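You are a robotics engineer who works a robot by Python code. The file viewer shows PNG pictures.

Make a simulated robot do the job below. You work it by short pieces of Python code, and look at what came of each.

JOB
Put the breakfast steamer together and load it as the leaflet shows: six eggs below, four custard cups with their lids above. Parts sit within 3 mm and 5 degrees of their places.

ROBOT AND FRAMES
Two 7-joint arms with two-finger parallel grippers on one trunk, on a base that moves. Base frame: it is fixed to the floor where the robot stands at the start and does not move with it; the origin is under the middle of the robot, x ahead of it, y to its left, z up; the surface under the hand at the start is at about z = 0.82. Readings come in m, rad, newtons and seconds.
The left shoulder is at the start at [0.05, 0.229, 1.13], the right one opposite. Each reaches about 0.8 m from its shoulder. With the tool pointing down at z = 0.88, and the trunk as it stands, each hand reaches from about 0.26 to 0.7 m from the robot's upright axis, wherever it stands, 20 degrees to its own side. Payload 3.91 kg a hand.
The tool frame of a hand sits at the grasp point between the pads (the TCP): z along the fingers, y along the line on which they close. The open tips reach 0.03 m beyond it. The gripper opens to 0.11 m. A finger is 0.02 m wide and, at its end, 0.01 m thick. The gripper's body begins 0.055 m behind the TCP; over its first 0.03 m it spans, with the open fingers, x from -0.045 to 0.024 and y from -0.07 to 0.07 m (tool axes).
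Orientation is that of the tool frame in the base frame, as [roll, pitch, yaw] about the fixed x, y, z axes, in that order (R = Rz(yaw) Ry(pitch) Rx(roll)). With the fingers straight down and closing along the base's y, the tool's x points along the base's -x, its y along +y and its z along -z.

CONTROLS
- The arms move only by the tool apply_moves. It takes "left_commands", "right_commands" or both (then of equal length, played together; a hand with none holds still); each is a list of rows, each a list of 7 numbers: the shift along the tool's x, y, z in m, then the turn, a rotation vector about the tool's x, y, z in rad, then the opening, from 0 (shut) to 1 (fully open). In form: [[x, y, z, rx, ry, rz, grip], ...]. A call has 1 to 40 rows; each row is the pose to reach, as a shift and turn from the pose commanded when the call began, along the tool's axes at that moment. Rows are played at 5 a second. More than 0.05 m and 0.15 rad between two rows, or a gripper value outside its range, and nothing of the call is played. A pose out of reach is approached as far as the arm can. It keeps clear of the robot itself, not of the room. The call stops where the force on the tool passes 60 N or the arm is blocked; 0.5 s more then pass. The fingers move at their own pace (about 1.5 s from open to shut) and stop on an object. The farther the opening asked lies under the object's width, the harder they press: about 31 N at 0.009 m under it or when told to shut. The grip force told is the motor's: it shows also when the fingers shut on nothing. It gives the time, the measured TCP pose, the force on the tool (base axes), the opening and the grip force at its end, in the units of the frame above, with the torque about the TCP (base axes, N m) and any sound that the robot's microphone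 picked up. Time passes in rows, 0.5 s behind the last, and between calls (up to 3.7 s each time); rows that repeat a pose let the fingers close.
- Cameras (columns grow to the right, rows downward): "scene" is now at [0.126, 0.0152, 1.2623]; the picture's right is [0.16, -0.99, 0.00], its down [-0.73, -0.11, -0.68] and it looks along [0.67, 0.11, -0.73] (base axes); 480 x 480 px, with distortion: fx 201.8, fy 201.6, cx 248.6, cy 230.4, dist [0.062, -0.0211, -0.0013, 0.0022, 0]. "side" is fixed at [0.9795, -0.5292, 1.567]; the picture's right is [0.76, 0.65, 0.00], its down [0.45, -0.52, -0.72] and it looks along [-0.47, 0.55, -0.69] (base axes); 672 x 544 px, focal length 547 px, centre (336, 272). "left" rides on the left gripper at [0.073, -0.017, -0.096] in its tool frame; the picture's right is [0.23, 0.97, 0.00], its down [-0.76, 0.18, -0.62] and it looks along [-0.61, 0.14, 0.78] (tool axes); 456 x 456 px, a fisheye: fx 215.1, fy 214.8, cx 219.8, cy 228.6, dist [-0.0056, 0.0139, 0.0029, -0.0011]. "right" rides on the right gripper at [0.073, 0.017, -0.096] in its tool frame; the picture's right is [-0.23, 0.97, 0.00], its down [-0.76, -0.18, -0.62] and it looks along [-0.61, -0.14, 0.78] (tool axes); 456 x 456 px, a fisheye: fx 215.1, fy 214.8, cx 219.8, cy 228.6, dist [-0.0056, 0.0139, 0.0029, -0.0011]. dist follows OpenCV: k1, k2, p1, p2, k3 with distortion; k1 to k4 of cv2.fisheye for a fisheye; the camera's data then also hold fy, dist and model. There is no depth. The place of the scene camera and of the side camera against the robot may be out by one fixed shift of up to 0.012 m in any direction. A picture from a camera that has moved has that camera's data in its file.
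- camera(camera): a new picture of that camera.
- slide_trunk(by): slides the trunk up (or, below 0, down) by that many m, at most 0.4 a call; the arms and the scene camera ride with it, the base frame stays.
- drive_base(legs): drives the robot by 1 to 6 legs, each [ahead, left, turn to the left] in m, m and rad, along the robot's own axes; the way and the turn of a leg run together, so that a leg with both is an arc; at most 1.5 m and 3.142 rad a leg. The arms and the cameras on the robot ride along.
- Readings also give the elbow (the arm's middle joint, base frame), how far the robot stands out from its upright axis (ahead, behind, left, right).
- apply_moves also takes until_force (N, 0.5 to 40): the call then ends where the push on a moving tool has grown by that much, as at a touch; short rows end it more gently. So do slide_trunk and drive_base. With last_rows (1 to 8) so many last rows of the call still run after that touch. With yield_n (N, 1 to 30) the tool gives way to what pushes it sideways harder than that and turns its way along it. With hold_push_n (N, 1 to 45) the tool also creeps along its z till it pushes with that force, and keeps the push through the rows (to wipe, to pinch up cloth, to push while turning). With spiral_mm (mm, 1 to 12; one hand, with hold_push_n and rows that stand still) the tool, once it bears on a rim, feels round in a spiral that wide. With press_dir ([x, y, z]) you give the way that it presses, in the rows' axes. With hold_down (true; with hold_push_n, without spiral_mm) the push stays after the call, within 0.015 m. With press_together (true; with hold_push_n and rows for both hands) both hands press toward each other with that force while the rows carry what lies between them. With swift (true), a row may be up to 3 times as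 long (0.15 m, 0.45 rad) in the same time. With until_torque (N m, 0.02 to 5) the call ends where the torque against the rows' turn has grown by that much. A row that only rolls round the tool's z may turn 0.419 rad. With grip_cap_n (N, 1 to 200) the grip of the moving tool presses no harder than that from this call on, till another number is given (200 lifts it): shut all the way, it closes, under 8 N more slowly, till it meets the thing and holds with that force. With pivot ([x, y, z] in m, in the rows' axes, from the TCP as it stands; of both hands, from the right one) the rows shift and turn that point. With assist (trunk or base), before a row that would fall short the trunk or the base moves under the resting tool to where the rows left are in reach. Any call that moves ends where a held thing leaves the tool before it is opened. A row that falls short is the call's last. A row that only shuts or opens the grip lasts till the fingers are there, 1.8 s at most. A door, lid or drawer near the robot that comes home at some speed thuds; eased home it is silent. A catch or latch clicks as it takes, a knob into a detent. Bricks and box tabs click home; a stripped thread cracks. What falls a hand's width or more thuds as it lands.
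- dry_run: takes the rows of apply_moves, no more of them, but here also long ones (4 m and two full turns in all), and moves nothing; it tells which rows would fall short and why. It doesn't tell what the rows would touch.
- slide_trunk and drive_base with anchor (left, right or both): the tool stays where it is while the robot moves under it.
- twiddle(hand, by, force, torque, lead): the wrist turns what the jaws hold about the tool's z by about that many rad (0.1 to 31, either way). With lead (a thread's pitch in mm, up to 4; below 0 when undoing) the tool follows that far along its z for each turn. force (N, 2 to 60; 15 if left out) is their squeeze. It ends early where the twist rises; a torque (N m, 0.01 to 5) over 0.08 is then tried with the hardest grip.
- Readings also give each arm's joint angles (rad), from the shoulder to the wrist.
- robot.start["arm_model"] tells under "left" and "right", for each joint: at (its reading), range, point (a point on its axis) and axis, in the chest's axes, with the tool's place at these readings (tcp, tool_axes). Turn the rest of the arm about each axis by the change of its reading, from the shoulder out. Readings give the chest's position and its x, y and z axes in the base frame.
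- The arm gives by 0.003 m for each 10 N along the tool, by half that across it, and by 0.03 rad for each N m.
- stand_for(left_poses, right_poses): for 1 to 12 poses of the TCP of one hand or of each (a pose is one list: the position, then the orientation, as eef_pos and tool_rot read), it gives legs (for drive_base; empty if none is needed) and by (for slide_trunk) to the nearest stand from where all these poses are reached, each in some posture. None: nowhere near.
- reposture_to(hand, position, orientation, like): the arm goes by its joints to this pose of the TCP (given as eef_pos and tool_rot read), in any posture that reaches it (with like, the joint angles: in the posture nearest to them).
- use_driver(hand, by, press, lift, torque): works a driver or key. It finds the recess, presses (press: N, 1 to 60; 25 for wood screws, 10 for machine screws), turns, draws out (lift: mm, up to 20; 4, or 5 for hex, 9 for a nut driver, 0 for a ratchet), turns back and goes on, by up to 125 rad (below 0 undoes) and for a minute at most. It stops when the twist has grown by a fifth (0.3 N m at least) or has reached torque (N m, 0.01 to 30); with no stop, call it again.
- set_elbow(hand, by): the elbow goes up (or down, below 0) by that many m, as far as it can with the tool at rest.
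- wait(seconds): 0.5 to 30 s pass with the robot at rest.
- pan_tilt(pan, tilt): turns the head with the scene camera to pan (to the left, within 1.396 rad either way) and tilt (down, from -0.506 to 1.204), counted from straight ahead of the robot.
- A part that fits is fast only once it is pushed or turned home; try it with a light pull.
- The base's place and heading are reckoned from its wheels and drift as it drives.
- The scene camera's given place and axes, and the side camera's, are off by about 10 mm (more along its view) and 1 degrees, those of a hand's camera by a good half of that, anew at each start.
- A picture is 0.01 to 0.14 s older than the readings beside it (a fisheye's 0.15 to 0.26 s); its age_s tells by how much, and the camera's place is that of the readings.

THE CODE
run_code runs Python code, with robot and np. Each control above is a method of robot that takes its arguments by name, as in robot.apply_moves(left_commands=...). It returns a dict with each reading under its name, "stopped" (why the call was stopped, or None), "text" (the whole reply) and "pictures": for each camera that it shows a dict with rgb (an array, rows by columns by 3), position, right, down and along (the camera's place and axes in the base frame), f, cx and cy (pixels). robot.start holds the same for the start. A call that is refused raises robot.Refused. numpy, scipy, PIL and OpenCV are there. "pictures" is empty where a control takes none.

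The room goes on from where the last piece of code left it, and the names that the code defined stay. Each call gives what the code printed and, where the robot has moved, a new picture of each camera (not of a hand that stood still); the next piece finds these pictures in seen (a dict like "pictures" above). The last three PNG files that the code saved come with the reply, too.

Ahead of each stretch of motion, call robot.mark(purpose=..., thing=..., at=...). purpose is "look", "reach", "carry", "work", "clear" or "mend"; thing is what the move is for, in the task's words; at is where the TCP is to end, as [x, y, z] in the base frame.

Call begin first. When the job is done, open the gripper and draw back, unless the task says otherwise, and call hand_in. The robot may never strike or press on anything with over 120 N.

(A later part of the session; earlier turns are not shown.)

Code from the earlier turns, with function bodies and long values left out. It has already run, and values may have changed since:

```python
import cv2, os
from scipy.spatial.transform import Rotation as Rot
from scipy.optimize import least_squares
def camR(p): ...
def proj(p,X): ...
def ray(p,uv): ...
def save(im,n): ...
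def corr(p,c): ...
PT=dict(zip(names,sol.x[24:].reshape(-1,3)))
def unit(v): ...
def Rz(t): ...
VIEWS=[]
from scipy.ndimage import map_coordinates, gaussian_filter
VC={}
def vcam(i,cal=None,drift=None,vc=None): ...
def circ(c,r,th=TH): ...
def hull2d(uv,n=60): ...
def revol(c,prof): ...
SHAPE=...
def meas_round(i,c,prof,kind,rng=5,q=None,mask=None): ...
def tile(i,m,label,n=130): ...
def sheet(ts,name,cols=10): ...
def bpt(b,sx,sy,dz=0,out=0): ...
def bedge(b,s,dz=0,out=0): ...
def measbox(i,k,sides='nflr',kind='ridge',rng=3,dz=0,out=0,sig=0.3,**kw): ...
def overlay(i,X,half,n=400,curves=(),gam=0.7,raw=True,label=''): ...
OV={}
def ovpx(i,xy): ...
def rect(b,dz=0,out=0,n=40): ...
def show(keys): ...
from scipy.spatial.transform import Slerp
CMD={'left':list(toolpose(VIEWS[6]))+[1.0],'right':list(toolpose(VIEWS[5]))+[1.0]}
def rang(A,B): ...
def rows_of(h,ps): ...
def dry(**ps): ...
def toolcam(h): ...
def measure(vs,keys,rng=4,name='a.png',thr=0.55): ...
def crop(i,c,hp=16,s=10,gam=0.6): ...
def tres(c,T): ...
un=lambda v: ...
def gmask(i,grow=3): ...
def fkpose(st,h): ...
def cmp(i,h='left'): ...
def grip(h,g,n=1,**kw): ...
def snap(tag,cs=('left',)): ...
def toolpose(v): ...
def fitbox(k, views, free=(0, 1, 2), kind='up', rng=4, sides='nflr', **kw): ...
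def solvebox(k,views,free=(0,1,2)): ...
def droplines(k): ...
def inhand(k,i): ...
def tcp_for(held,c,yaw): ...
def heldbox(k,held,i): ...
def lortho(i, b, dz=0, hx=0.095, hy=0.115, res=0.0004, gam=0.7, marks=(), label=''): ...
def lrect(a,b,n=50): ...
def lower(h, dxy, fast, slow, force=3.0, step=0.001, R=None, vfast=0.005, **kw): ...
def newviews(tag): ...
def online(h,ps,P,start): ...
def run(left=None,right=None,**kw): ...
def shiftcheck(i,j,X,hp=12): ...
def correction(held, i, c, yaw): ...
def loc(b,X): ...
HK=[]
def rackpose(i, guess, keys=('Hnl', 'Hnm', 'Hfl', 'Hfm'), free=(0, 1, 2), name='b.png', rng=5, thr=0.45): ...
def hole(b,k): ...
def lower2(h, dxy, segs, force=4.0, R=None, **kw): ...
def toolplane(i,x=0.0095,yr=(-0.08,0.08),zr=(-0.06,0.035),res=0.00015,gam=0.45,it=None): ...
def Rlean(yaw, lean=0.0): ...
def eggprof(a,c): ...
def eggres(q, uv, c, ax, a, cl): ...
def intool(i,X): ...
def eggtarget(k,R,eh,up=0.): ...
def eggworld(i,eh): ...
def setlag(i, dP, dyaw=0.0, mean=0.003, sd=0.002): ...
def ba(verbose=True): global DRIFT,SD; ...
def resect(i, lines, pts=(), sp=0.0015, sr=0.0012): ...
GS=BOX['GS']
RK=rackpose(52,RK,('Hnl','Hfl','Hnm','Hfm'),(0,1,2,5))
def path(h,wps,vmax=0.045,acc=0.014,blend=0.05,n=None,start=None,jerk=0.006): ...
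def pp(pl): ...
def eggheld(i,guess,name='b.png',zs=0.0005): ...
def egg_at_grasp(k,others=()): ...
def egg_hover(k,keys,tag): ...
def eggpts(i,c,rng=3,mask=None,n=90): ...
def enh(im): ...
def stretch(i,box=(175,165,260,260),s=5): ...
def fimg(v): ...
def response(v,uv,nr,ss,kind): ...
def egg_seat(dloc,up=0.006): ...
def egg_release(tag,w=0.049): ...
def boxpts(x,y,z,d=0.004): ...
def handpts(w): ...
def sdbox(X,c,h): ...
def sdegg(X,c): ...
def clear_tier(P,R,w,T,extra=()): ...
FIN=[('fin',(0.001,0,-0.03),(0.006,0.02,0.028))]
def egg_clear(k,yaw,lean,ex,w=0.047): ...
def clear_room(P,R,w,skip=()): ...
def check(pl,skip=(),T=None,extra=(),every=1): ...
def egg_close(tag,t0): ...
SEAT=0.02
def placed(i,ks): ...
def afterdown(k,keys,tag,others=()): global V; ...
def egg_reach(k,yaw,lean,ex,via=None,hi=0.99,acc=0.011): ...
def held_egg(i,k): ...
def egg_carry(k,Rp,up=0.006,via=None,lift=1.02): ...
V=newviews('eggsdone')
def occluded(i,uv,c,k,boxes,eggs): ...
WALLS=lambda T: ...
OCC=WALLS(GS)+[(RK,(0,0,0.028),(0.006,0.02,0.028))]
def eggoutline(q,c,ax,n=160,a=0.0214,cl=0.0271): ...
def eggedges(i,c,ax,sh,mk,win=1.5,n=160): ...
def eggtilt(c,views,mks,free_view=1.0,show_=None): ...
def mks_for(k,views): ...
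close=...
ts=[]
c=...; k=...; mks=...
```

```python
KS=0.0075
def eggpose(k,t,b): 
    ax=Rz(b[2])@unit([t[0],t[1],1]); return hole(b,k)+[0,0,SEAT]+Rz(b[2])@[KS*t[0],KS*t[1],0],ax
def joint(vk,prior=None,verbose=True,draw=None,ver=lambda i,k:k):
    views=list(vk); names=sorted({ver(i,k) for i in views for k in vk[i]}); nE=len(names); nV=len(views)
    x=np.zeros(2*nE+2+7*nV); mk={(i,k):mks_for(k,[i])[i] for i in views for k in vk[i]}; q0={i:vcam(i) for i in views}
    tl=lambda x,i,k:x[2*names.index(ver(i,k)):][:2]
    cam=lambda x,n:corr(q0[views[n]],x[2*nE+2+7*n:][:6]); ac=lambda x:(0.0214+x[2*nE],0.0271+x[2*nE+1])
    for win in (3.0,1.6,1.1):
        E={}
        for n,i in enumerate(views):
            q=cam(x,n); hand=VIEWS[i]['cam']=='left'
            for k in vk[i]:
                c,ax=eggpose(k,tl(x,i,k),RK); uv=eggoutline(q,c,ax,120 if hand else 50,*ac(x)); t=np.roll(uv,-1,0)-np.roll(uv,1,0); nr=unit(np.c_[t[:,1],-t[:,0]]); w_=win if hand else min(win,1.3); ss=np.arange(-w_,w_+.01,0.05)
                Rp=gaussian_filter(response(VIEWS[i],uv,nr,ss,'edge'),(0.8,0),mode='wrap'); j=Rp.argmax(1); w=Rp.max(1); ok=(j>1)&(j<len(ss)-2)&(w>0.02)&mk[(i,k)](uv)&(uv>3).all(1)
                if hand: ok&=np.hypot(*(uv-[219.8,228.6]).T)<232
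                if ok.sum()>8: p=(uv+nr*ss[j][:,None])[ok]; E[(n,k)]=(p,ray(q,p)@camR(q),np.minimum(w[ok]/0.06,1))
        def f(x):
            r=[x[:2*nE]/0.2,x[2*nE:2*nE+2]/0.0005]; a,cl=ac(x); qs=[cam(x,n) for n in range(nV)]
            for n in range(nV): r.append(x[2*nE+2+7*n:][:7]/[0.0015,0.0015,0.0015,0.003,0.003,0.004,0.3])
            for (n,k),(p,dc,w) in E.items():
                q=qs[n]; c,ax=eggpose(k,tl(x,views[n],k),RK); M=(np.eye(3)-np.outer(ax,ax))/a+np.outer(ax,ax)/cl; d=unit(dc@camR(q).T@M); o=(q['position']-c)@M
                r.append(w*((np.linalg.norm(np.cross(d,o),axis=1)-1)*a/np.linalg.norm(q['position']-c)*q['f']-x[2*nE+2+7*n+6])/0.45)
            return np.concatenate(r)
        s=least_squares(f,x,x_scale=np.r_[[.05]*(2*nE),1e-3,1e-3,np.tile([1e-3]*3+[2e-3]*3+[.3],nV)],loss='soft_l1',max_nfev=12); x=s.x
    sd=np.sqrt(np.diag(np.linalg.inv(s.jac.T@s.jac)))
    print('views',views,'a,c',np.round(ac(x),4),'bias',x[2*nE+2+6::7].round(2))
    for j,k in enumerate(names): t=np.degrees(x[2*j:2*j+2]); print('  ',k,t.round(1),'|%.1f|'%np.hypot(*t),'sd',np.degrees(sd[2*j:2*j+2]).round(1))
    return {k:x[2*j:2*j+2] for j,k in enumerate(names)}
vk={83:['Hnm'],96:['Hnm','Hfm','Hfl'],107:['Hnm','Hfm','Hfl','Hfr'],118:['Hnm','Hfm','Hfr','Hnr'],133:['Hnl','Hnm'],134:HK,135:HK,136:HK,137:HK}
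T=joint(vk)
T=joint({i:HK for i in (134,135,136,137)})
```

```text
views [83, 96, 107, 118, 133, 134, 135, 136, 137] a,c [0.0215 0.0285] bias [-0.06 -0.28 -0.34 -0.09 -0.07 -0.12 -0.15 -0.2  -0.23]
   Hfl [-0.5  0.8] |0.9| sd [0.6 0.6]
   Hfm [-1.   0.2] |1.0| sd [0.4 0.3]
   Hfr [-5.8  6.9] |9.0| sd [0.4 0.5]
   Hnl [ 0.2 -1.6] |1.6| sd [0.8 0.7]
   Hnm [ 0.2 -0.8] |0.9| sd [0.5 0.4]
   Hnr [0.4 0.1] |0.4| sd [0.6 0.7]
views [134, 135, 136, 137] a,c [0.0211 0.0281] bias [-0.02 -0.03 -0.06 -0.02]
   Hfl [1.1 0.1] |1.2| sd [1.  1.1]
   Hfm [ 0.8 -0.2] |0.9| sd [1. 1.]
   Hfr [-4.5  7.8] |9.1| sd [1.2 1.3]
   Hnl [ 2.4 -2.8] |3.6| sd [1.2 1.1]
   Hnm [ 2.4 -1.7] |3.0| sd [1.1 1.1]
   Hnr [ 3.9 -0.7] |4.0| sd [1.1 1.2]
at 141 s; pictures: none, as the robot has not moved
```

```python
SHAPE['E']=(eggprof(0.0214,0.028),'edge')
tfr=np.radians([-5.6,7.0]); RK[2]=np.radians(-18.5)
cE,axE=eggpose('Hfr',tfr,RK); cE=cE+Rz(RK[2])@[0.0002,0.0004,0]
for lean in (17,19):
  for ex in (-0.003,-0.004):
    R=Rlean(-58,lean); P=cE-R@np.array([ex,0,0.0205]); o,X=clear_tier(P,R,0.0485,GS,FIN); o['egg']=round(1e3*sdegg(X,hole(RK,'Hfm')+[0,0,SEAT]).min(),1)
    print(lean,ex,o,egg_clear('Hfr',-58,lean-9,ex))
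Rg=Rlean(-58,18); Pg=cE-Rg@np.array([-0.0035,0,0.0205])
pl=path('left',[((Pg[0],Pg[1],1.06),Rg,0.0485/0.11),(Pg,)],blend=[0.025],vmax=0.04,acc=0.008,jerk=0.003)
check(pl,(),GS,FIN); d=dry(left=pl); pp(pl)
```

```text
17 -0.003 {'n': 30.0, 'f': 3.6, 'l': 72.5, 'r': 3.1, 'fin': 28.1, 'egg': np.float64(2.3)} {'n': 50.1, 'f': 4.5, 'l': 90.4, 'r': 2.2, 'fin': 35.1, 'eggs': 6.9, 'plate': 9.1}
17 -0.004 {'n': 29.7, 'f': 4.4, 'l': 71.9, 'r': 3.7, 'fin': 27.2, 'egg': np.float64(1.4)} {'n': 50.0, 'f': 5.3, 'l': 89.8, 'r': 2.8, 'fin': 34.1, 'eggs': 6.1, 'plate': 9.0}
19 -0.003 {'n': 25.3, 'f': 3.4, 'l': 69.3, 'r': 2.9, 'fin': 26.3, 'egg': np.float64(1.6)} {'n': 45.8, 'f': 4.3, 'l': 86.4, 'r': 2.7, 'fin': 33.6, 'eggs': 6.2, 'plate': 8.8}
19 -0.004 {'n': 25.0, 'f': 4.2, 'l': 68.7, 'r': 3.5, 'fin': 25.7, 'egg': np.float64(0.7)} {'n': 45.7, 'f': 5.1, 'l': 85.8, 'r': 3.3, 'fin': 32.7, 'eggs': 5.4, 'plate': 8.6}
clear mm {'tier_r': (3, 9), 'tier_f': (4, 9), 'tier_fin': (27, 13), 'tier_n': (28, 13), 'tier_l': (71, 13), 'table': (92, 13), 'L4': (147, 13)}
dry {'left': 14} every row is in reach
[[  0.555  -0.169   1.075 -79.522   0.362]
 [  0.555  -0.18    1.074 -78.176   0.367]
 [  0.554  -0.198   1.072 -75.957   0.375]
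 [  0.553  -0.223   1.07  -72.855   0.386]
 [  0.552  -0.255   1.067 -68.87    0.401]
 [  0.551  -0.292   1.064 -64.244   0.418]
 [  0.55   -0.327   1.06  -59.49    0.435]
 [  0.55   -0.342   1.031 -58.      0.441]
 [  0.55   -0.342   0.999 -58.      0.441]
 [  0.55   -0.342   0.975 -58.      0.441]
 [  0.55   -0.342   0.958 -58.      0.441]
 [  0.55   -0.342   0.948 -58.      0.441]
 [  0.55   -0.342   0.944 -58.      0.441]
 [  0.55   -0.342   0.944 -58.      0.441]]
at 141 s; pictures: scene, side
```

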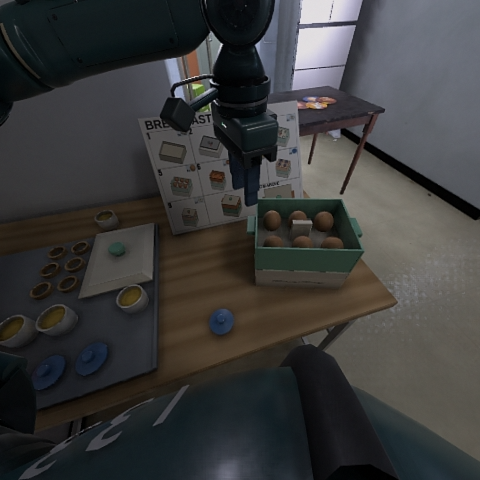

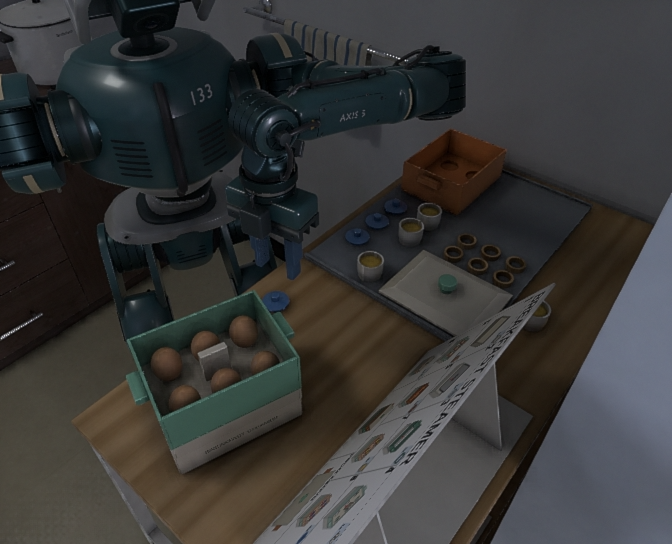

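```python
Rg=Rlean(-60.5,17); Pg=cE-Rg@np.array([-0.003,0,0.0205])
o,X=clear_tier(Pg,Rg,0.0485,GS,FIN); print(o,sdegg(X,hole(RK,'Hfm')+[0,0,SEAT]).min())
pl=path('left',[((Pg[0],Pg[1],1.06),Rg,0.0485/0.11),(Pg,)],blend=[0.025],vmax=0.04,acc=0.008,jerk=0.003)
robot.mark(purpose='mend',thing='egg',at=Pg.tolist())
r=run(left=pl)
```

```text
{'n': 30.0, 'f': 2.7, 'l': 68.6, 'r': 3.7, 'fin': 28.1} 0.0033681805867693086
t 144.3 left 14 rows at [ 0.5505 -0.3412  0.9431] err mm [-0.2  1.6 -0.7] deg [0.14 0.18 0.05] F [-0.5, 0.1, 0.6] T [0.03, -0.01, -0.01] w 0.048 0.0 q [1.695, 0.087, -1.728, 1.475, 1.499, -1.229, 0.806] elb [0.5777, -0.0007, 1.1603] chest 1.1272
at 144 s; pictures: scene, left, side
```

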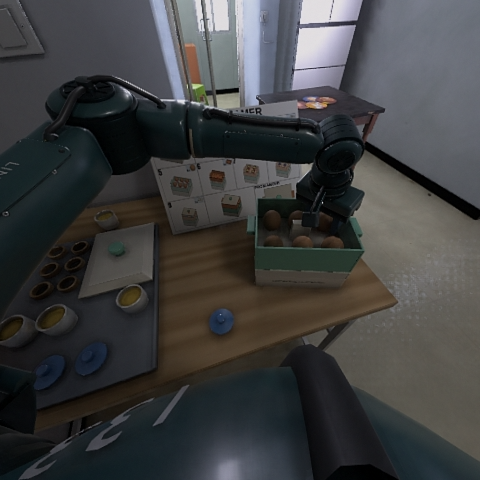

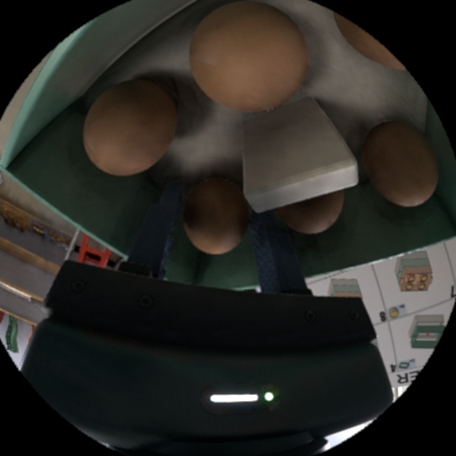

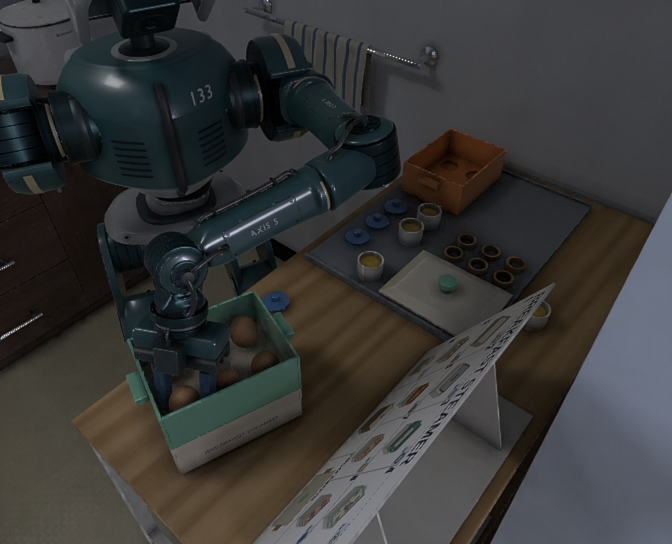

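```python
V=newviews('fixgrasp'); il=V['left']; cmp(il); VC[il]=np.zeros(6)
def eggfit_t(i,c,ax,a=0.0215,cl=0.0283):
    q=vcam(i); gm=gmask(i,2); mk=mks_for('Hfr',[i])[i]; x=c.copy()
    for win in (3,1.5,1.0):
        uv=eggoutline(q,x,ax,140,a,cl); t=np.roll(uv,-1,0)-np.roll(uv,1,0); nr=unit(np.c_[t[:,1],-t[:,0]]); ss=np.arange(-win,win+.01,0.05)
        Rp=gaussian_filter(response(VIEWS[i],uv,nr,ss,'edge'),(1,0),mode='wrap'); j=Rp.argmax(1); w=Rp.max(1); ok=(j>1)&(j<len(ss)-2)&(w>0.018)&mk(uv); p=(uv+nr*ss[j][:,None])[ok]
        s=least_squares(lambda y:np.r_[eggres(q,p,y,ax,a,cl),(y[2]-c[2])/0.00005],x,x_scale=1e-3,loss='cauchy',f_scale=0.4); x=s.x
    save(overlay(i,x,0.036,500,[eggoutline(q,x,ax,80,a,cl)],gam=0.55,raw=False),'a.png'); t=intool(i,x); print('egg in tool',(t*1e3).round(2),len(p)); return t
t0=eggfit_t(il,cE,axE)
vk2=dict(vk); vk2[il]=['Hnm','Hfm','Hfl','Hfr','Hnr']; T=joint(vk2)
```

```text
fixgrasp {'scene': 138, 'right': 139, 'left': 140, 'side': 141}
140 fused [ 0.5505 -0.3414  0.9433] eef- [-0.   0.2 -0.2] fk- [-0.5 -0.8  0.4] [ 0.02 -0.   -0.03] cmd- [ 0.2 -1.5  0.5] [-0.17 -0.21  0.04]
egg in tool [-2.7   0.39 19.85] 67
views [83, 96, 107, 118, 133, 134, 135, 136, 137, 140] a,c [0.0214 0.0281] bias [-0.02 -0.13 -0.15  0.18  0.03 -0.06 -0.11 -0.09 -0.21 -0.24]
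   Hfl [0.  1.4] |1.4| sd [0.6 0.5]
   Hfm [-0.7  0.6] |0.9| sd [0.4 0.3]
   Hfr [-6.2  6.5] |9.0| sd [0.4 0.4]
   Hnl [ 0.4 -0.8] |0.9| sd [0.8 0.7]
   Hnm [-0.1  0.4] |0.4| sd [0.4 0.4]
   Hnr [0.3 1.2] |1.2| sd [0.4 0.5]
at 144 s; pictures: a.png
```

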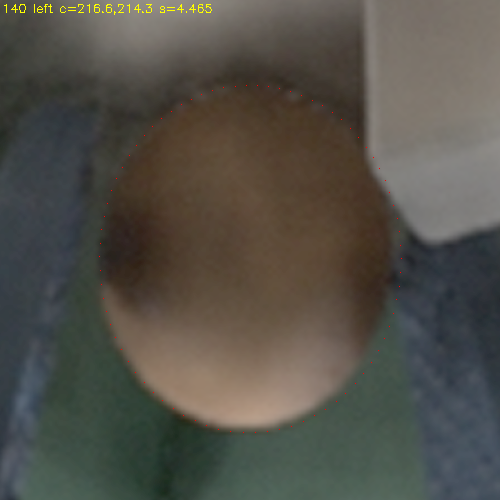

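```python
import inspect
names='proj ray onz tri vcam toolpose toolcam intool cmp newviews snap setlag ba show measure meas_round measbox solvebox droplines resect gmask bpt bedge rect lrect circ loc boxR Rz overlay lortho ortho up tile sheet save shiftcheck Rtool Rlean path pp dry run grip lower2 state feas check clear_tier clear_room handpts inhand heldbox tcp_for correction hole eggtarget egg_clear egg_hover egg_seat afterdown egg_release placed eggworld eggfit_t joint mks_for'.split()
for yaw in (-58,-60.5,-63):
    for lean in (7,8,9): print(yaw,lean,egg_clear('Hfr',yaw,lean,-0.0027,0.047))
```

```text
-58 7 {'n': 52.3, 'f': 4.1, 'l': 92.6, 'r': 1.8, 'fin': 36.0, 'eggs': 7.6, 'plate': 9.4}
-58 8 {'n': 50.2, 'f': 4.3, 'l': 90.6, 'r': 2.0, 'fin': 35.3, 'eggs': 7.2, 'plate': 9.2}
-58 9 {'n': 48.0, 'f': 4.2, 'l': 88.6, 'r': 2.3, 'fin': 34.6, 'eggs': 6.8, 'plate': 9.0}
-60.5 7 {'n': 52.3, 'f': 3.0, 'l': 89.4, 'r': 2.7, 'fin': 37.3, 'eggs': 8.7, 'plate': 9.4}
-60.5 8 {'n': 50.2, 'f': 3.2, 'l': 87.3, 'r': 2.9, 'fin': 36.6, 'eggs': 8.3, 'plate': 9.2}
-60.5 9 {'n': 48.1, 'f': 3.3, 'l': 85.3, 'r': 3.2, 'fin': 35.9, 'eggs': 8.0, 'plate': 9.0}
-63 7 {'n': 52.3, 'f': 1.9, 'l': 86.4, 'r': 3.7, 'fin': 38.5, 'eggs': 9.9, 'plate': 9.4}
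-63 8 {'n': 50.2, 'f': 2.2, 'l': 84.3, 'r': 3.9, 'fin': 37.8, 'eggs': 9.6, 'plate': 9.2}
-63 9 {'n': 48.0, 'f': 2.5, 'l': 82.2, 'r': 4.2, 'fin': 36.8, 'eggs': 9.2, 'plate': 9.0}
at 144 s; pictures: none, as the robot has not moved
```

```python
robot.mark(purpose='mend',thing='egg',at=CMD['left'][0].tolist())
r=grip('left',0.0,grip_cap_n=7)
i,=snap('fixgrip'); VC[i]=np.zeros(6); cmp(i)
c,ax=eggpose('Hfr',np.radians([-6.2,6.5]),RK)
t1=eggfit_t(i,eggworld(i,t0),ax)
P,R=toolpose(VIEWS[i]); print('egg by readings, off hole',(loc(RK,eggworld(i,t1))-loc(RK,hole(RK,'Hfr')))*1e3)
```

```text
t 145.1 left 1 rows at [ 0.5506 -0.3412  0.943 ] err mm [-0.1  1.6 -0.8] deg [0.14 0.18 0.05] F [0.5, 0.8, 0.7] T [0.02, 0.0, -0.03] w 0.0421 7.1 q [1.695, 0.087, -1.728, 1.475, 1.499, -1.229, 0.806] elb [0.5777, -0.0007, 1.1603] chest 1.1272
['left_mean force: [0.05, -0.21, -0.16]']
view 142 left fixgrip
142 fused [ 0.5505 -0.3414  0.9432] eef- [ 0.1  0.2 -0.2] fk- [-0.7 -0.8  0.4] [ 0.02 -0.   -0.03] cmd- [ 0.2 -1.5  0.6] [-0.17 -0.21  0.04]
egg in tool [-4.62  0.09 21.95] 79
egg by readings, off hole [ 0.2637  1.4185 18.4644]
at 145 s; pictures: scene, left, side, a.png
```

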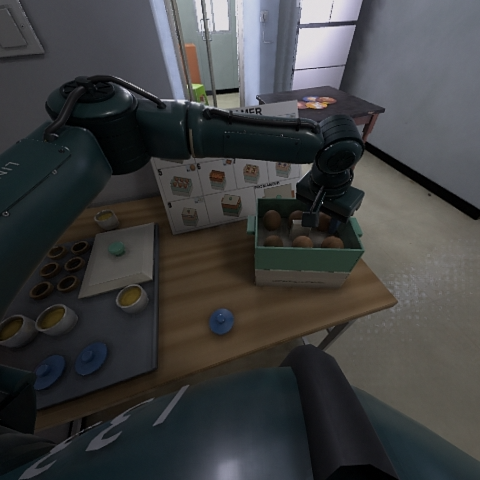

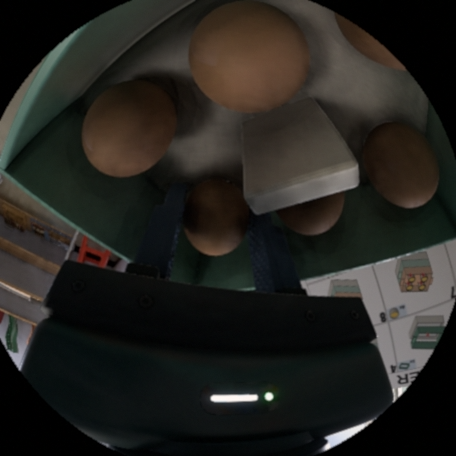

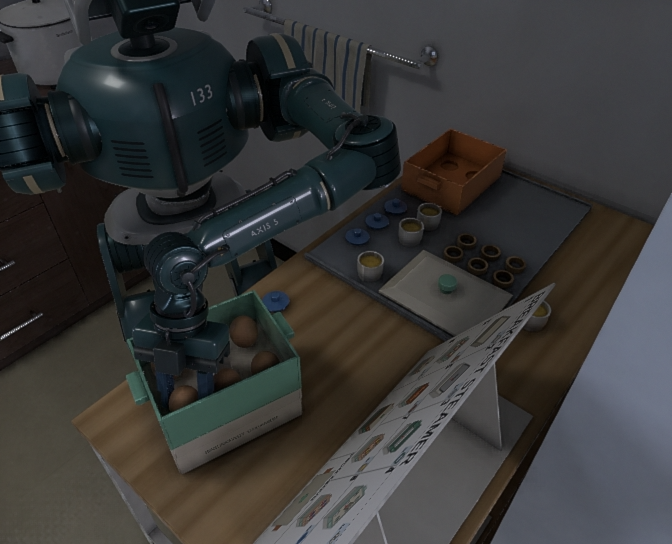

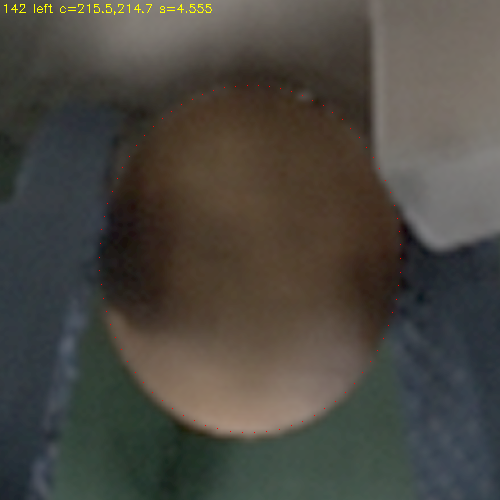

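```python
EH=np.array([-0.0031,0,0.0199])
Rp=Rlean(-60.5,8)
Pc,Rc,g=CMD['left']
e0=Pc+Rc@EH; print('cmd egg now off hole',(loc(RK,e0)-loc(RK,hole(RK,'Hfr')))*1e3)
# commanded centre: keep the present command-to-actual offset by half
off=np.array([0.0001,-0.0009,0.0003])
e1=hole(RK,'Hfr')+[0,0,SEAT+0.006]+off
sl=Slerp([0,1],Rot.from_matrix([Rc,Rp])); pl=[]
for a,b in [(0.35,0.05),(0.75,0.3),(0.95,0.62),(1,0.88),(1,0.98),(1,1)]:
    R=sl(b).as_matrix(); pl.append((e0+(e1-e0)*a-R@EH,R,0.0))
for P,R,g in pl: print(P,clear_tier(P,R,0.0421,GS,FIN)[0])
dry(left=pl)
robot.mark(purpose='mend',thing='egg',at=pl[-1][0].tolist())
r=run(left=pl)
```

```text
cmd egg now off hole [-0.5923  1.3697 20.603 ]
[ 0.5509 -0.3438  0.9459] {'n': 33.1, 'f': 4.6, 'l': 71.0, 'r': 5.4, 'fin': 29.2}
[ 0.5513 -0.3454  0.9485] {'n': 40.5, 'f': 4.4, 'l': 77.1, 'r': 4.7, 'fin': 32.0}
[ 0.5518 -0.3467  0.95  ] {'n': 48.1, 'f': 4.6, 'l': 83.8, 'r': 4.6, 'fin': 34.4}
[ 0.5522 -0.3475  0.9505] {'n': 53.5, 'f': 4.8, 'l': 88.9, 'r': 4.4, 'fin': 36.1}
[ 0.5524 -0.3477  0.9506] {'n': 55.4, 'f': 4.8, 'l': 90.8, 'r': 4.2, 'fin': 36.6}
[ 0.5524 -0.3478  0.9507] {'n': 55.8, 'f': 4.7, 'l': 91.2, 'r': 4.1, 'fin': 36.7}
dry {'left': 6} every row is in reach
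t 146.5 left 6 rows at [ 0.5517 -0.3488  0.9512] err mm [-0.7 -1.   0.5] deg [ 0.05 -0.01 -0.03] F [0.4, 0.1, -0.3] T [-0.01, 0.01, 0.0] w 0.0421 7.2 q [1.691, -0.002, -1.696, 1.285, 1.635, -1.374, 0.674] elb [0.564, -0.0261, 1.1615] chest 1.1272
at 147 s; pictures: scene, left, side
```

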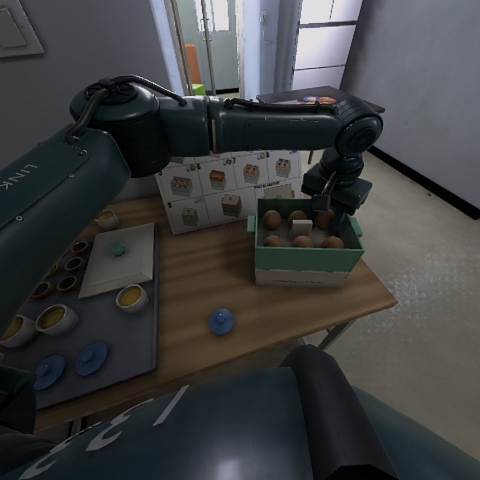

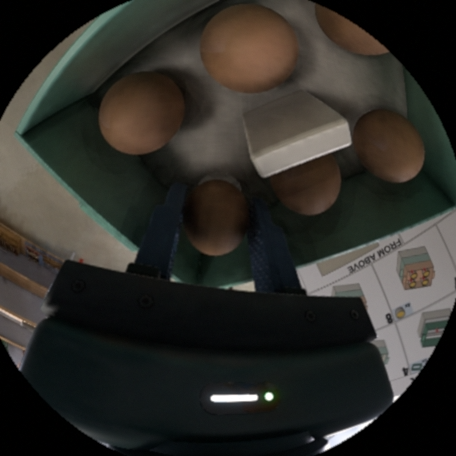

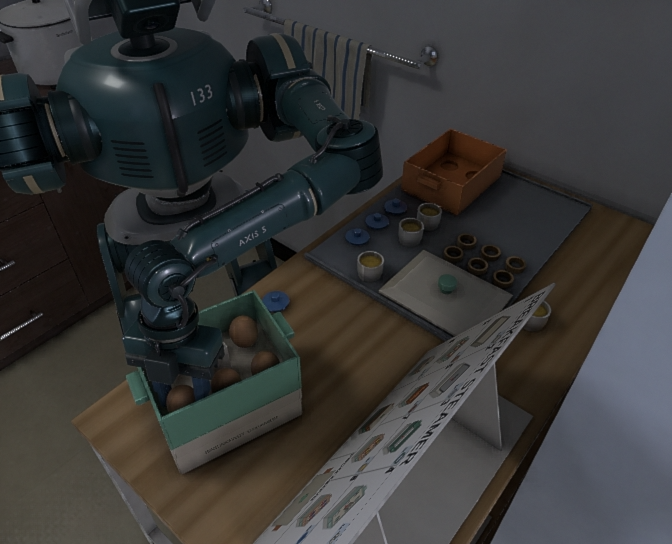

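```python
V=newviews('fixhover'); i,=snap('fixhover2'); VC[i]=np.zeros(6); V['left']=i; cmp(i)
e=eggworld(i,EH); print('by readings',(loc(RK,e)-loc(RK,hole(RK,'Hfr')))*1e3-[0,0,SEAT*1e3])
placed(i,['Hnr','Hnm','Hnl','Hfl','Hfm'])
t2=eggfit_t(i,e,np.array([0,0,1.]))
placed(142,['Hnr','Hnm','Hnl','Hfl','Hfm'])
```

```text
fixhover {'scene': 143, 'right': 144, 'left': 145, 'side': 146}
view 147 left fixhover2
147 fused [ 0.5519 -0.3477  0.9511] eef- [-0.2 -1.1  0.1] fk- [0.1 0.2 0. ] [-0.05  0.05  0.04] cmd- [ 0.4 -0.  -0.4] [0.03 0.01 0.01]
by readings [-0.0499 -0.9429  6.698 ]
Hnr seen off its place by [ 1.14 -0.77  0.  ] inl 0.93 scale 0.989
Hnm seen off its place by [ 0.73 -0.66  0.  ] inl 0.88 scale 1.003
Hfl seen off its place by [0.46 0.28 0.  ] inl 0.68 scale 1.004
Hfm seen off its place by [ 0.29 -0.16  0.  ] inl 0.65 scale 0.997
egg in tool [-2.29 -0.19 19.79] 52
Hnr seen off its place by [0.82 1.   0.  ] inl 0.83 scale 0.99
Hnm seen off its place by [0.46 0.57 0.  ] inl 0.87 scale 0.995
Hfl seen off its place by [-0.22  1.08  0.  ] inl 0.82 scale 0.995
Hfm seen off its place by [-0.93  1.08  0.  ] inl 0.42 scale 1.008
at 147 s; pictures: a.png
```

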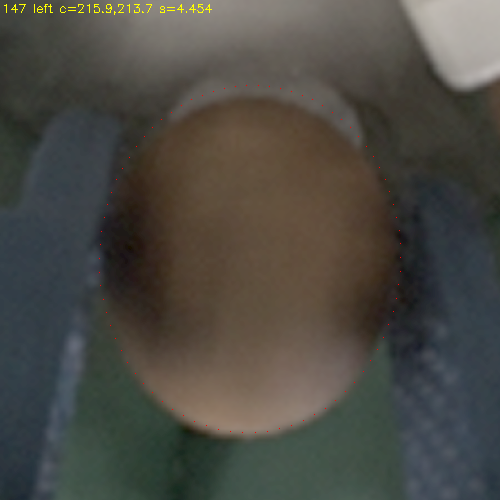

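```python
d=Rz(RK[2])@[0.0006,0.0006,0]
robot.mark(purpose='mend',thing='egg',at=(CMD['left'][0]+d-[0,0,0.0065]).tolist())
r=lower2('left',d[:2],[(0.0035,0.0015),(0.0105,0.0008)],force=2.0)
ids=snap('fixdown'); il=ids[0]; VC[il]=np.zeros(6); V={'left':il}; cmp(il)
e=eggworld(il,EH); print('by readings',(loc(RK,e)-loc(RK,hole(RK,'Hfr')))*1e3-[0,0,SEAT*1e3])
placed(il,['Hnr','Hnm','Hnl','Hfl','Hfm'])
save(np.hstack([overlay(j,eggworld(j,EH),0.036,450,[hull2d(proj(vcam(j),revol(eggworld(j,EH),SHAPE['E'][0])))],gam=0.5,raw=False) for j in (142,147,il)]),'a.png')
```

```text
t 148.4 left 12 rows at [ 0.5535 -0.3471  0.9459] err mm [0.3 0.3 0. ] deg [ 0.05 -0.01 -0.03] F [-0.3, 0.7, -0.5] T [0.02, 0.03, -0.01] w 0.0421 7.1 q [1.682, 0.0, -1.7, 1.286, 1.628, -1.368, 0.674] elb [0.565, -0.024, 1.1612] chest 1.1272
STOPPED stopped in row 7 (left hand): the force on the tool changed by as much as was asked; the commanded pose now lies on the row's line, as far along as the tool got
view 148 left fixdown
148 fused [ 0.5533 -0.3465  0.9464] eef- [ 0.2 -0.6 -0.5] fk- [-0.6 -0.3 -0.1] [-0.06  0.05  0.07] cmd- [-0.1 -0.9 -0.5] [ 0.01 -0.02  0.02]
by readings [0.8109 0.6176 2.0072]
Hnr seen off its place by [1.46 0.03 0.  ] inl 0.83 scale 0.991
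Hnm seen off its place by [ 1.   -0.04  0.  ] inl 0.92 scale 0.999
Hfl seen off its place by [0.45 0.77 0.  ] inl 0.73 scale 0.998
Hfm seen off its place by [0.53 0.51 0.  ] inl 0.63 scale 0.997
at 148 s; pictures: scene, left, side, a.png
```

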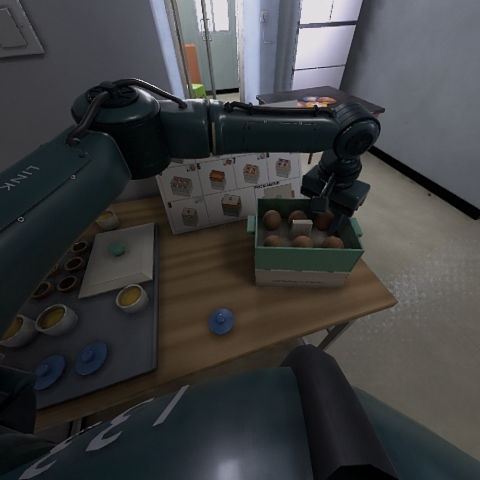

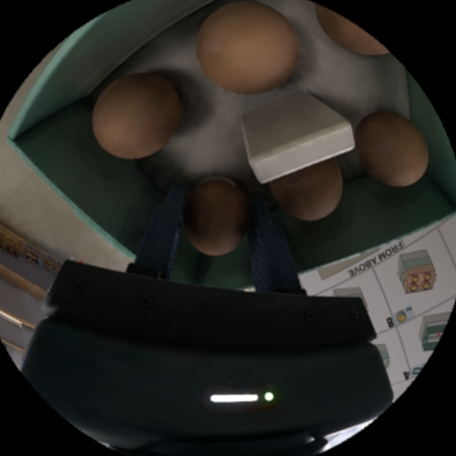

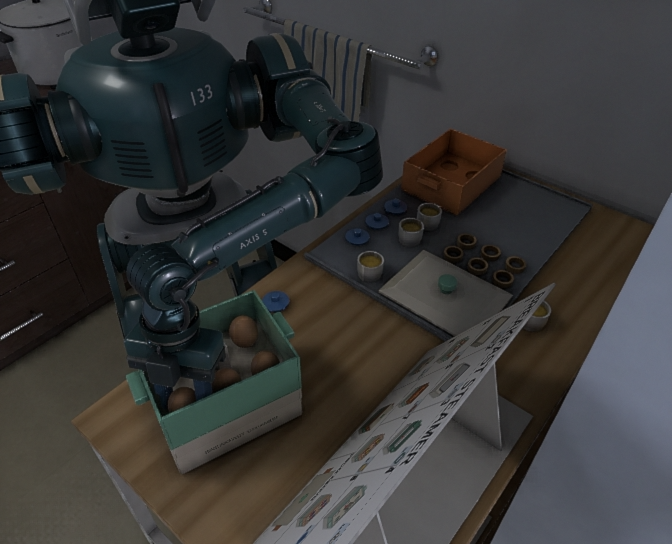

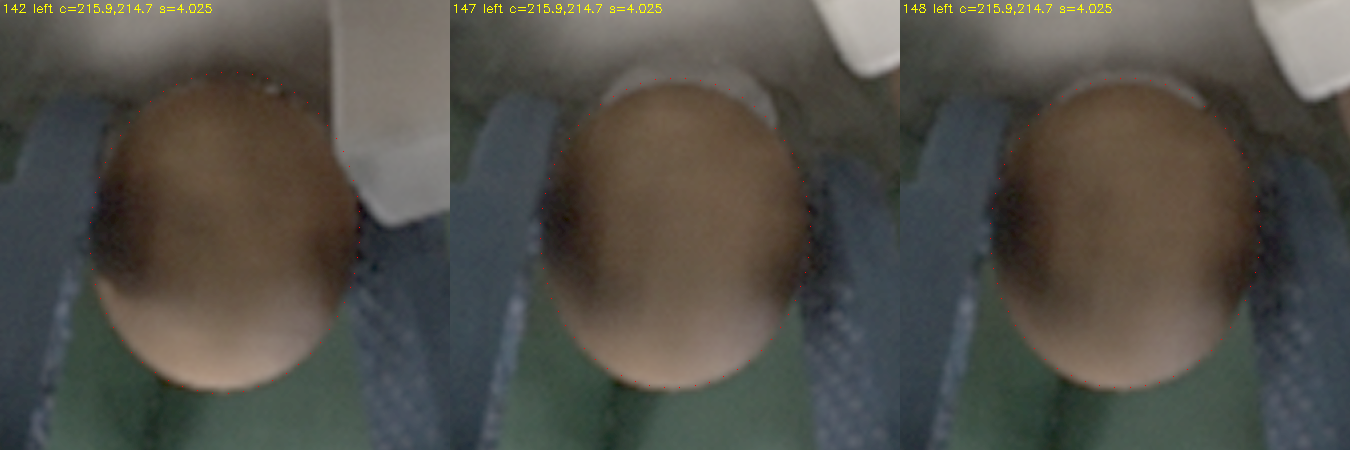

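```python
print([(i,v['tag']) for i,v in enumerate(VIEWS) if v['cam']=='left' and i>60])
ims=[]
for i,v in enumerate(VIEWS):
    if v['cam']=='left' and i>60 and 'down' in v['tag']:
        P,R=toolpose(v); e=eggworld(i,np.array([0,0,0.02])); print(i,v['tag'],P,'lean',np.degrees(np.arcsin(-R[2,0])).round(1),'z egg',round((e[2]-RK[5])*1e3,1),v['st']['left_force'])
        ims.append(overlay(i,e,0.036,330,gam=0.5,raw=False,label=v['tag']))
sheet(ims,'a.png',4)
```

```text
[(61, 'E2hover'), (63, 'E2hover2'), (64, 'E2hover3'), (68, 'E2down'), (70, 'E2rel'), (74, 'E1grasp'), (76, 'E1held'), (79, 'E1hover'), (83, 'E1down'), (85, 'E1rel'), (88, 'E4grasp'), (90, 'E4held'), (93, 'E4hover'), (95, 'E4down'), (96, 'E4rel'), (99, 'E5grasp'), (101, 'E5held'), (104, 'E5hover'), (106, 'E5down'), (107, 'E5rel'), (110, 'E6grasp'), (112, 'E6held'), (115, 'E6hover'), (117, 'E6down'), (118, 'E6rel'), (121, 'E3grasp'), (123, 'E3held'), (126, 'E3hover'), (128, 'E3down'), (131, 'E3down2'), (133, 'E3rel'), (136, 'eggsdone'), (140, 'fixgrasp'), (142, 'fixgrip'), (145, 'fixhover'), (147, 'fixhover2'), (148, 'fixdown')]
68 E2down [ 0.5004 -0.2697  0.9458] lean 0.2 z egg 20.7 [0.0, 0.3, 0.2]
83 E1down [ 0.5746 -0.2945  0.9459] lean 0.1 z egg 21.0 [-0.5, -0.1, -1.7]
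95 E4down [ 0.5862 -0.2403  0.9443] lean 12.2 z egg 19.9 [-0.1, 0.5, -0.5]
106 E5down [ 0.5518 -0.3443  0.9452] lean 12.2 z egg 20.7 [-0.4, -0.7, 0.6]
117 E6down [ 0.4897 -0.324   0.9445] lean 18.1 z egg 20.7 [0.0, -0.3, 0.1]
128 E3down [ 0.5223 -0.2185  0.9461] lean -11.9 z egg 21.6 [-1.1, -1.0, 0.4]
131 E3down2 [ 0.5223 -0.2185  0.9461] lean -11.9 z egg 21.6 [-1.1, -1.0, 0.4]
148 fixdown [ 0.5533 -0.3465  0.9464] lean 8.0 z egg 21.7 [-0.3, 0.7, -0.5]
at 148 s; pictures: a.png
```

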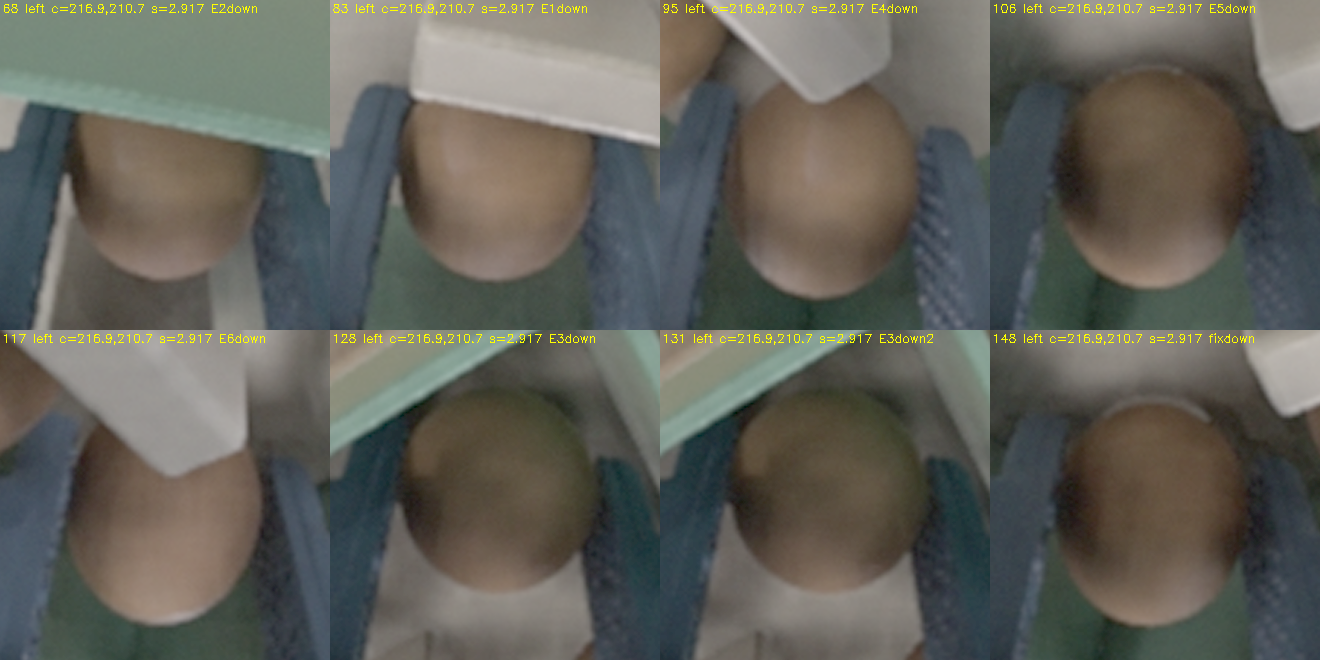

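```python
print(SHAPE['H'],SHAPE['E'])
ims=[]
for j in (147,148):
    e=eggworld(j,EH); h=hole(RK,'Hfr')
    ims.append(overlay(j,e,0.034,660,[eggoutline(vcam(j),e,np.array([0,0,1.]),200,0.0213,0.0271),circ(h,SHAPE['H'][0][0][0])],gam=0.5,raw=False))
save(np.hstack(ims),'a.png')
```

```text
([(0.015, 0)], 'edge') ([(np.float64(0.00044500931498617794), np.float64(-0.027993945397301996)), (np.float64(0.0015493513179404006), np.float64(-0.027926519765567915)), (np.float64(0.0026495583335924763), np.float64(-0.027784562422861307)), (np.float64(0.003742694073712127), np.float64(-0.02756845223213129)), (np.float64(0.0048258411222474994), np.float64(-0.027278765959205073)), (np.float64(0.005896108721472963), np.float64(-0.026916276733486094)), (np.float64(0.006950640486989811), np.float64(-0.026481951984587093)), (np.float64(0.00798662203098965), np.float64(-0.02597695086040494)), (np.float64(0.00900128847343522), np.float64(-0.025402621133527994)), (np.float64(0.009991931821112295), np.float64(-0.024760495604232335)), (np.float64(0.010955908194859212), np.float64(-0.024052288009666713)), (np.float64(0.011890644885685543), np.float64(-0.023279888450144007)), (np.float64(0.012793647220948182), np.float64(-0.022445358344745762)), (np.float64(0.013662505222260125), np.float64(-0.021550924929702467)), (np.float64(0.014494900037362896), np.float64(-0.02059897531423266)), (np.float64(0.01528861012879693), np.float64(-0.019592050109704898)), (np.float64(0.016041517202853333), np.float64(-0.018532836649125407)), (np.float64(0.016751611862983462), np.float64(-0.017424161815047568)), (np.float64(0.017416998972578226), np.float64(-0.016268984495044547)), (np.float64(0.018035902712804724), np.float64(-0.015070387684880188)), (np.float64(0.018606671322001514), np.float64(-0.013831570260453754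)), (np.float64(0.01912778150398382), np.float64(-0.012555838440477767)), (np.float64(0.019597842493493587), np.float64(-0.011246596962674051)), (np.float64(0.02001559976794427), np.float64(-0.009907339997037157)), (np.float64(0.020379938395554267), np.float64(-0.00854164182041642)), (np.float64(0.020689886010933366), np.float64(-0.007153147277304821)), (np.float64(0.020944615410180757), np.float64(-0.005745562052293317)), (np.float64(0.021143446758568732), np.float64(-0.004322642780152017)), (np.float64(0.021285849404920024), np.float64(-0.0028881870199329923)), (np.float64(0.021371443297836582), np.float64(-0.0014460231198522486)), (np.float64(0.0214), np.float64(0.0)), (np.float64(0.021371443297836582), np.float64(0.0014460231198522426)), (np.float64(0.021285849404920024), np.float64(0.0028881870199329923)), (np.float64(0.021143446758568732), np.float64(0.004322642780152017)), (np.float64(0.02094461541018076), np.float64(0.005745562052293311)), (np.float64(0.020689886010933366), np.float64(0.007153147277304821)), (np.float64(0.020379938395554267), np.float64(0.008541641820416413)), (np.float64(0.02001559976794427), np.float64(0.009907339997037152)), (np.float64(0.019597842493493587), np.float64(0.011246596962674051)), (np.float64(0.01912778150398382), np.float64(0.012555838440477767)), (np.float64(0.018606671322001517), np.float64(0.013831570260453743)), (np.float64(0.018035902712804728), np.float64(0.015070387684880185)), (np.float64(0.017416998972578226), np.float64(0.01626898449504454)), (np.float64(0.016751611862983462), np.float64(0.017424161815047565)), (np.float64(0.016041517202853333), np.float64(0.018532836649125407)), (np.float64(0.015288610128796929), np.float64(0.0195920501097049)), (np.float64(0.014494900037362899), np.float64(0.020598975314232656)), (np.float64(0.013662505222260129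), np.float64(0.02155092492970246)), (np.float64(0.012793647220948183), np.float64(0.02244535834474576)), (np.float64(0.011890644885685543), np.float64(0.023279888450144007)), (np.float64(0.010955908194859212), np.float64(0.024052288009666713)), (np.float64(0.0099919318211123), np.float64(0.02476049560423233)), (np.float64(0.009001288473435225), np.float64(0.02540262113352799)), (np.float64(0.007986622030989656), np.float64(0.025976950860404937)), (np.float64(0.006950640486989811), np.float64(0.026481951984587093)), (np.float64(0.005896108721472963), np.float64(0.026916276733486094)), (np.float64(0.004825841122247496), np.float64(0.027278765959205073)), (np.float64(0.003742694073712132), np.float64(0.027568452232131287)), (np.float64(0.002649558333592481), np.float64(0.027784562422861307)), (np.float64(0.0015493513179404006), np.float64(0.027926519765567915)), (np.float64(0.00044500931498617794), np.float64(0.027993945397301996))], 'edge')
at 148 s; pictures: a.png
```

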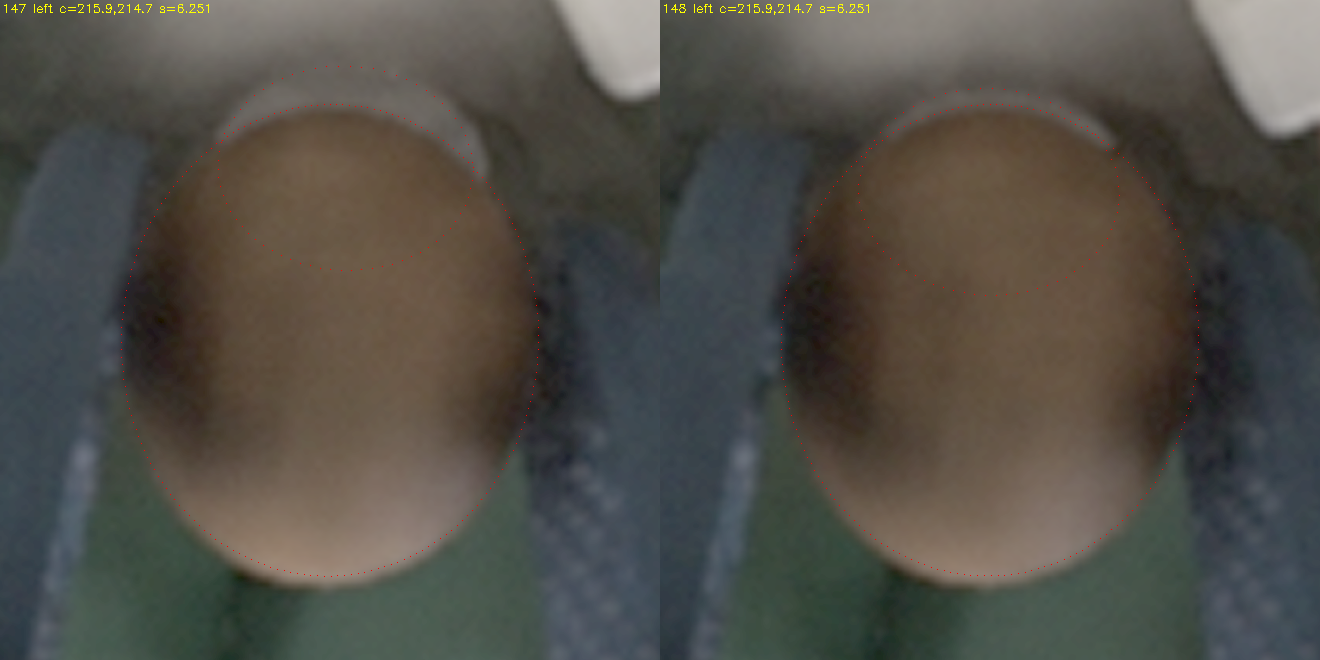

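```python
EH=np.array([-0.004,0,0.0199])
d=Rz(RK[2])@[-0.0008,0.0008,0]
robot.mark(purpose='mend',thing='egg',at=(CMD['left'][0]+d-[0,0,0.0015]).tolist())
r=lower2('left',d[:2],[(0.0004,0.0002),(0.0034,0.0006)],force=2.5)
ids=snap('fixdown2'); il=ids[0]; VC[il]=np.zeros(6); V={'left':il}; cmp(il)
e=eggworld(il,EH); print('by readings',(loc(RK,e)-loc(RK,hole(RK,'Hfr')))*1e3-[0,0,SEAT*1e3])
placed(il,['Hnr','Hnm','Hnl','Hfl','Hfm'])
ims=[]
for j in (148,il):
    e=eggworld(j,EH); h=hole(RK,'Hfr')
    ims.append(overlay(j,e,0.034,560,[eggoutline(vcam(j),e,np.array([0,0,1.]),200,0.0213,0.0275),circ(h,0.015)],gam=0.5,raw=False))
save(np.hstack(ims),'a.png')
```

```text
t 150.5 left 7 rows at [ 0.5516 -0.3461  0.9442] err mm [-1.   0.3  0. ] deg [ 0.05 -0.01 -0.03] F [-0.5, 0.3, -0.2] T [0.01, 0.03, 0.0] w 0.0421 7.0 q [1.679, 0.003, -1.702, 1.293, 1.625, -1.367, 0.677] elb [0.5637, -0.0228, 1.1584] chest 1.1272
STOPPED stopped in row 7 (left hand): the force on the tool changed by as much as was asked; the commanded pose now lies on the row's line, as far along as the tool got
view 149 left fixdown2
149 fused [ 0.5522 -0.3454  0.9446] eef- [-0.6 -0.7 -0.4] fk- [-0.2 -0.1 -0.4] [ 0.05  0.03 -0.  ] cmd- [ 0.4 -0.9 -0.4] [-0.01 -0.03  0.01]
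by readings [0.1453 0.7473 0.3654]
Hnr seen off its place by [0.76 0.25 0.  ] inl 0.92 scale 0.988
Hnm seen off its place by [ 0.35 -0.04  0.  ] inl 0.85 scale 0.997
Hfl seen off its place by [-0.51  0.58  0.  ] inl 0.77 scale 1.0
Hfm seen off its place by [-0.52  0.53  0.  ] inl 0.6 scale 0.998
at 151 s; pictures: scene, side, a.png
```

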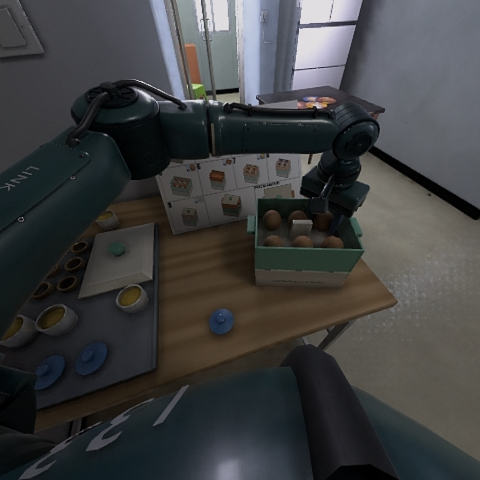

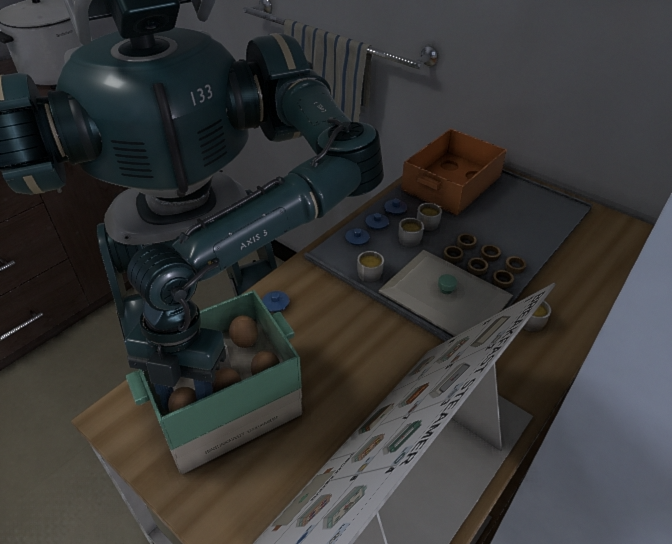

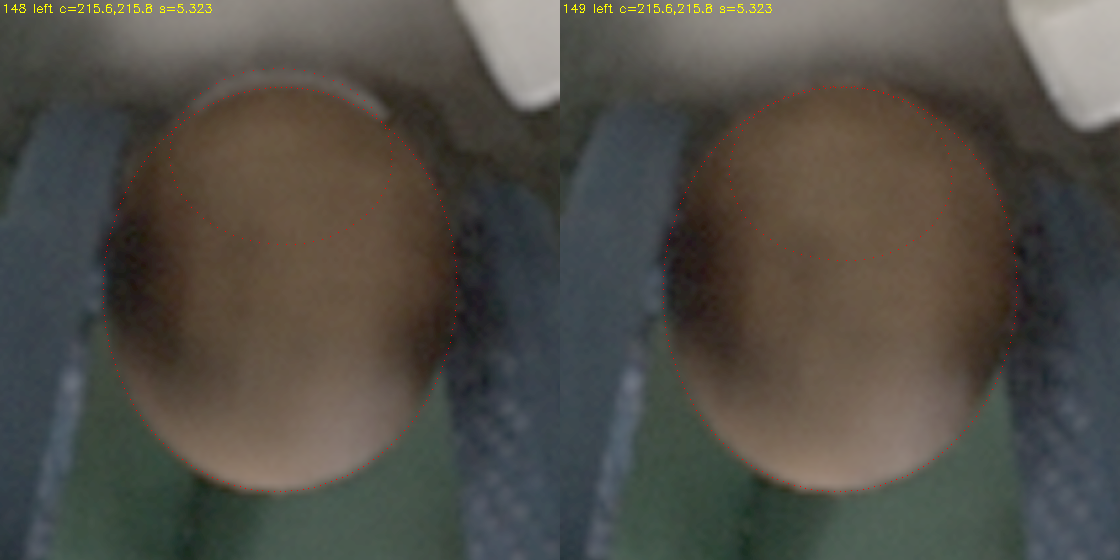

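```python
egg_release('fixrel',0.047)
j=len(VIEWS)-1
e=eggworld(149,EH)
save(np.hstack([overlay(k,e,0.034,560,[eggoutline(vcam(k),e,np.array([0,0,1.]),200,0.0213,0.0275)],gam=0.5,raw=False) for k in (149,j)]),'a.png')
```

```text
t 151.1 left 1 rows at [ 0.5532 -0.3467  0.945 ] err mm [ 0.6 -0.3  0.8] deg [ 0.05 -0.01 -0.03] F [-0.7, -0.3, 0.1] T [-0.02, -0.01, -0.02] w 0.0472 0.2 q [1.679, 0.003, -1.7, 1.288, 1.625, -1.367, 0.674] elb [0.5644, -0.0229, 1.1577] chest 1.1272
['left_mean force: [0.2, 0.01, 0.23]']
view 150 left fixrel
egg moved px [-1.14 -1.1 ]
at 151 s; pictures: scene, left, side, b.png, a.png
```

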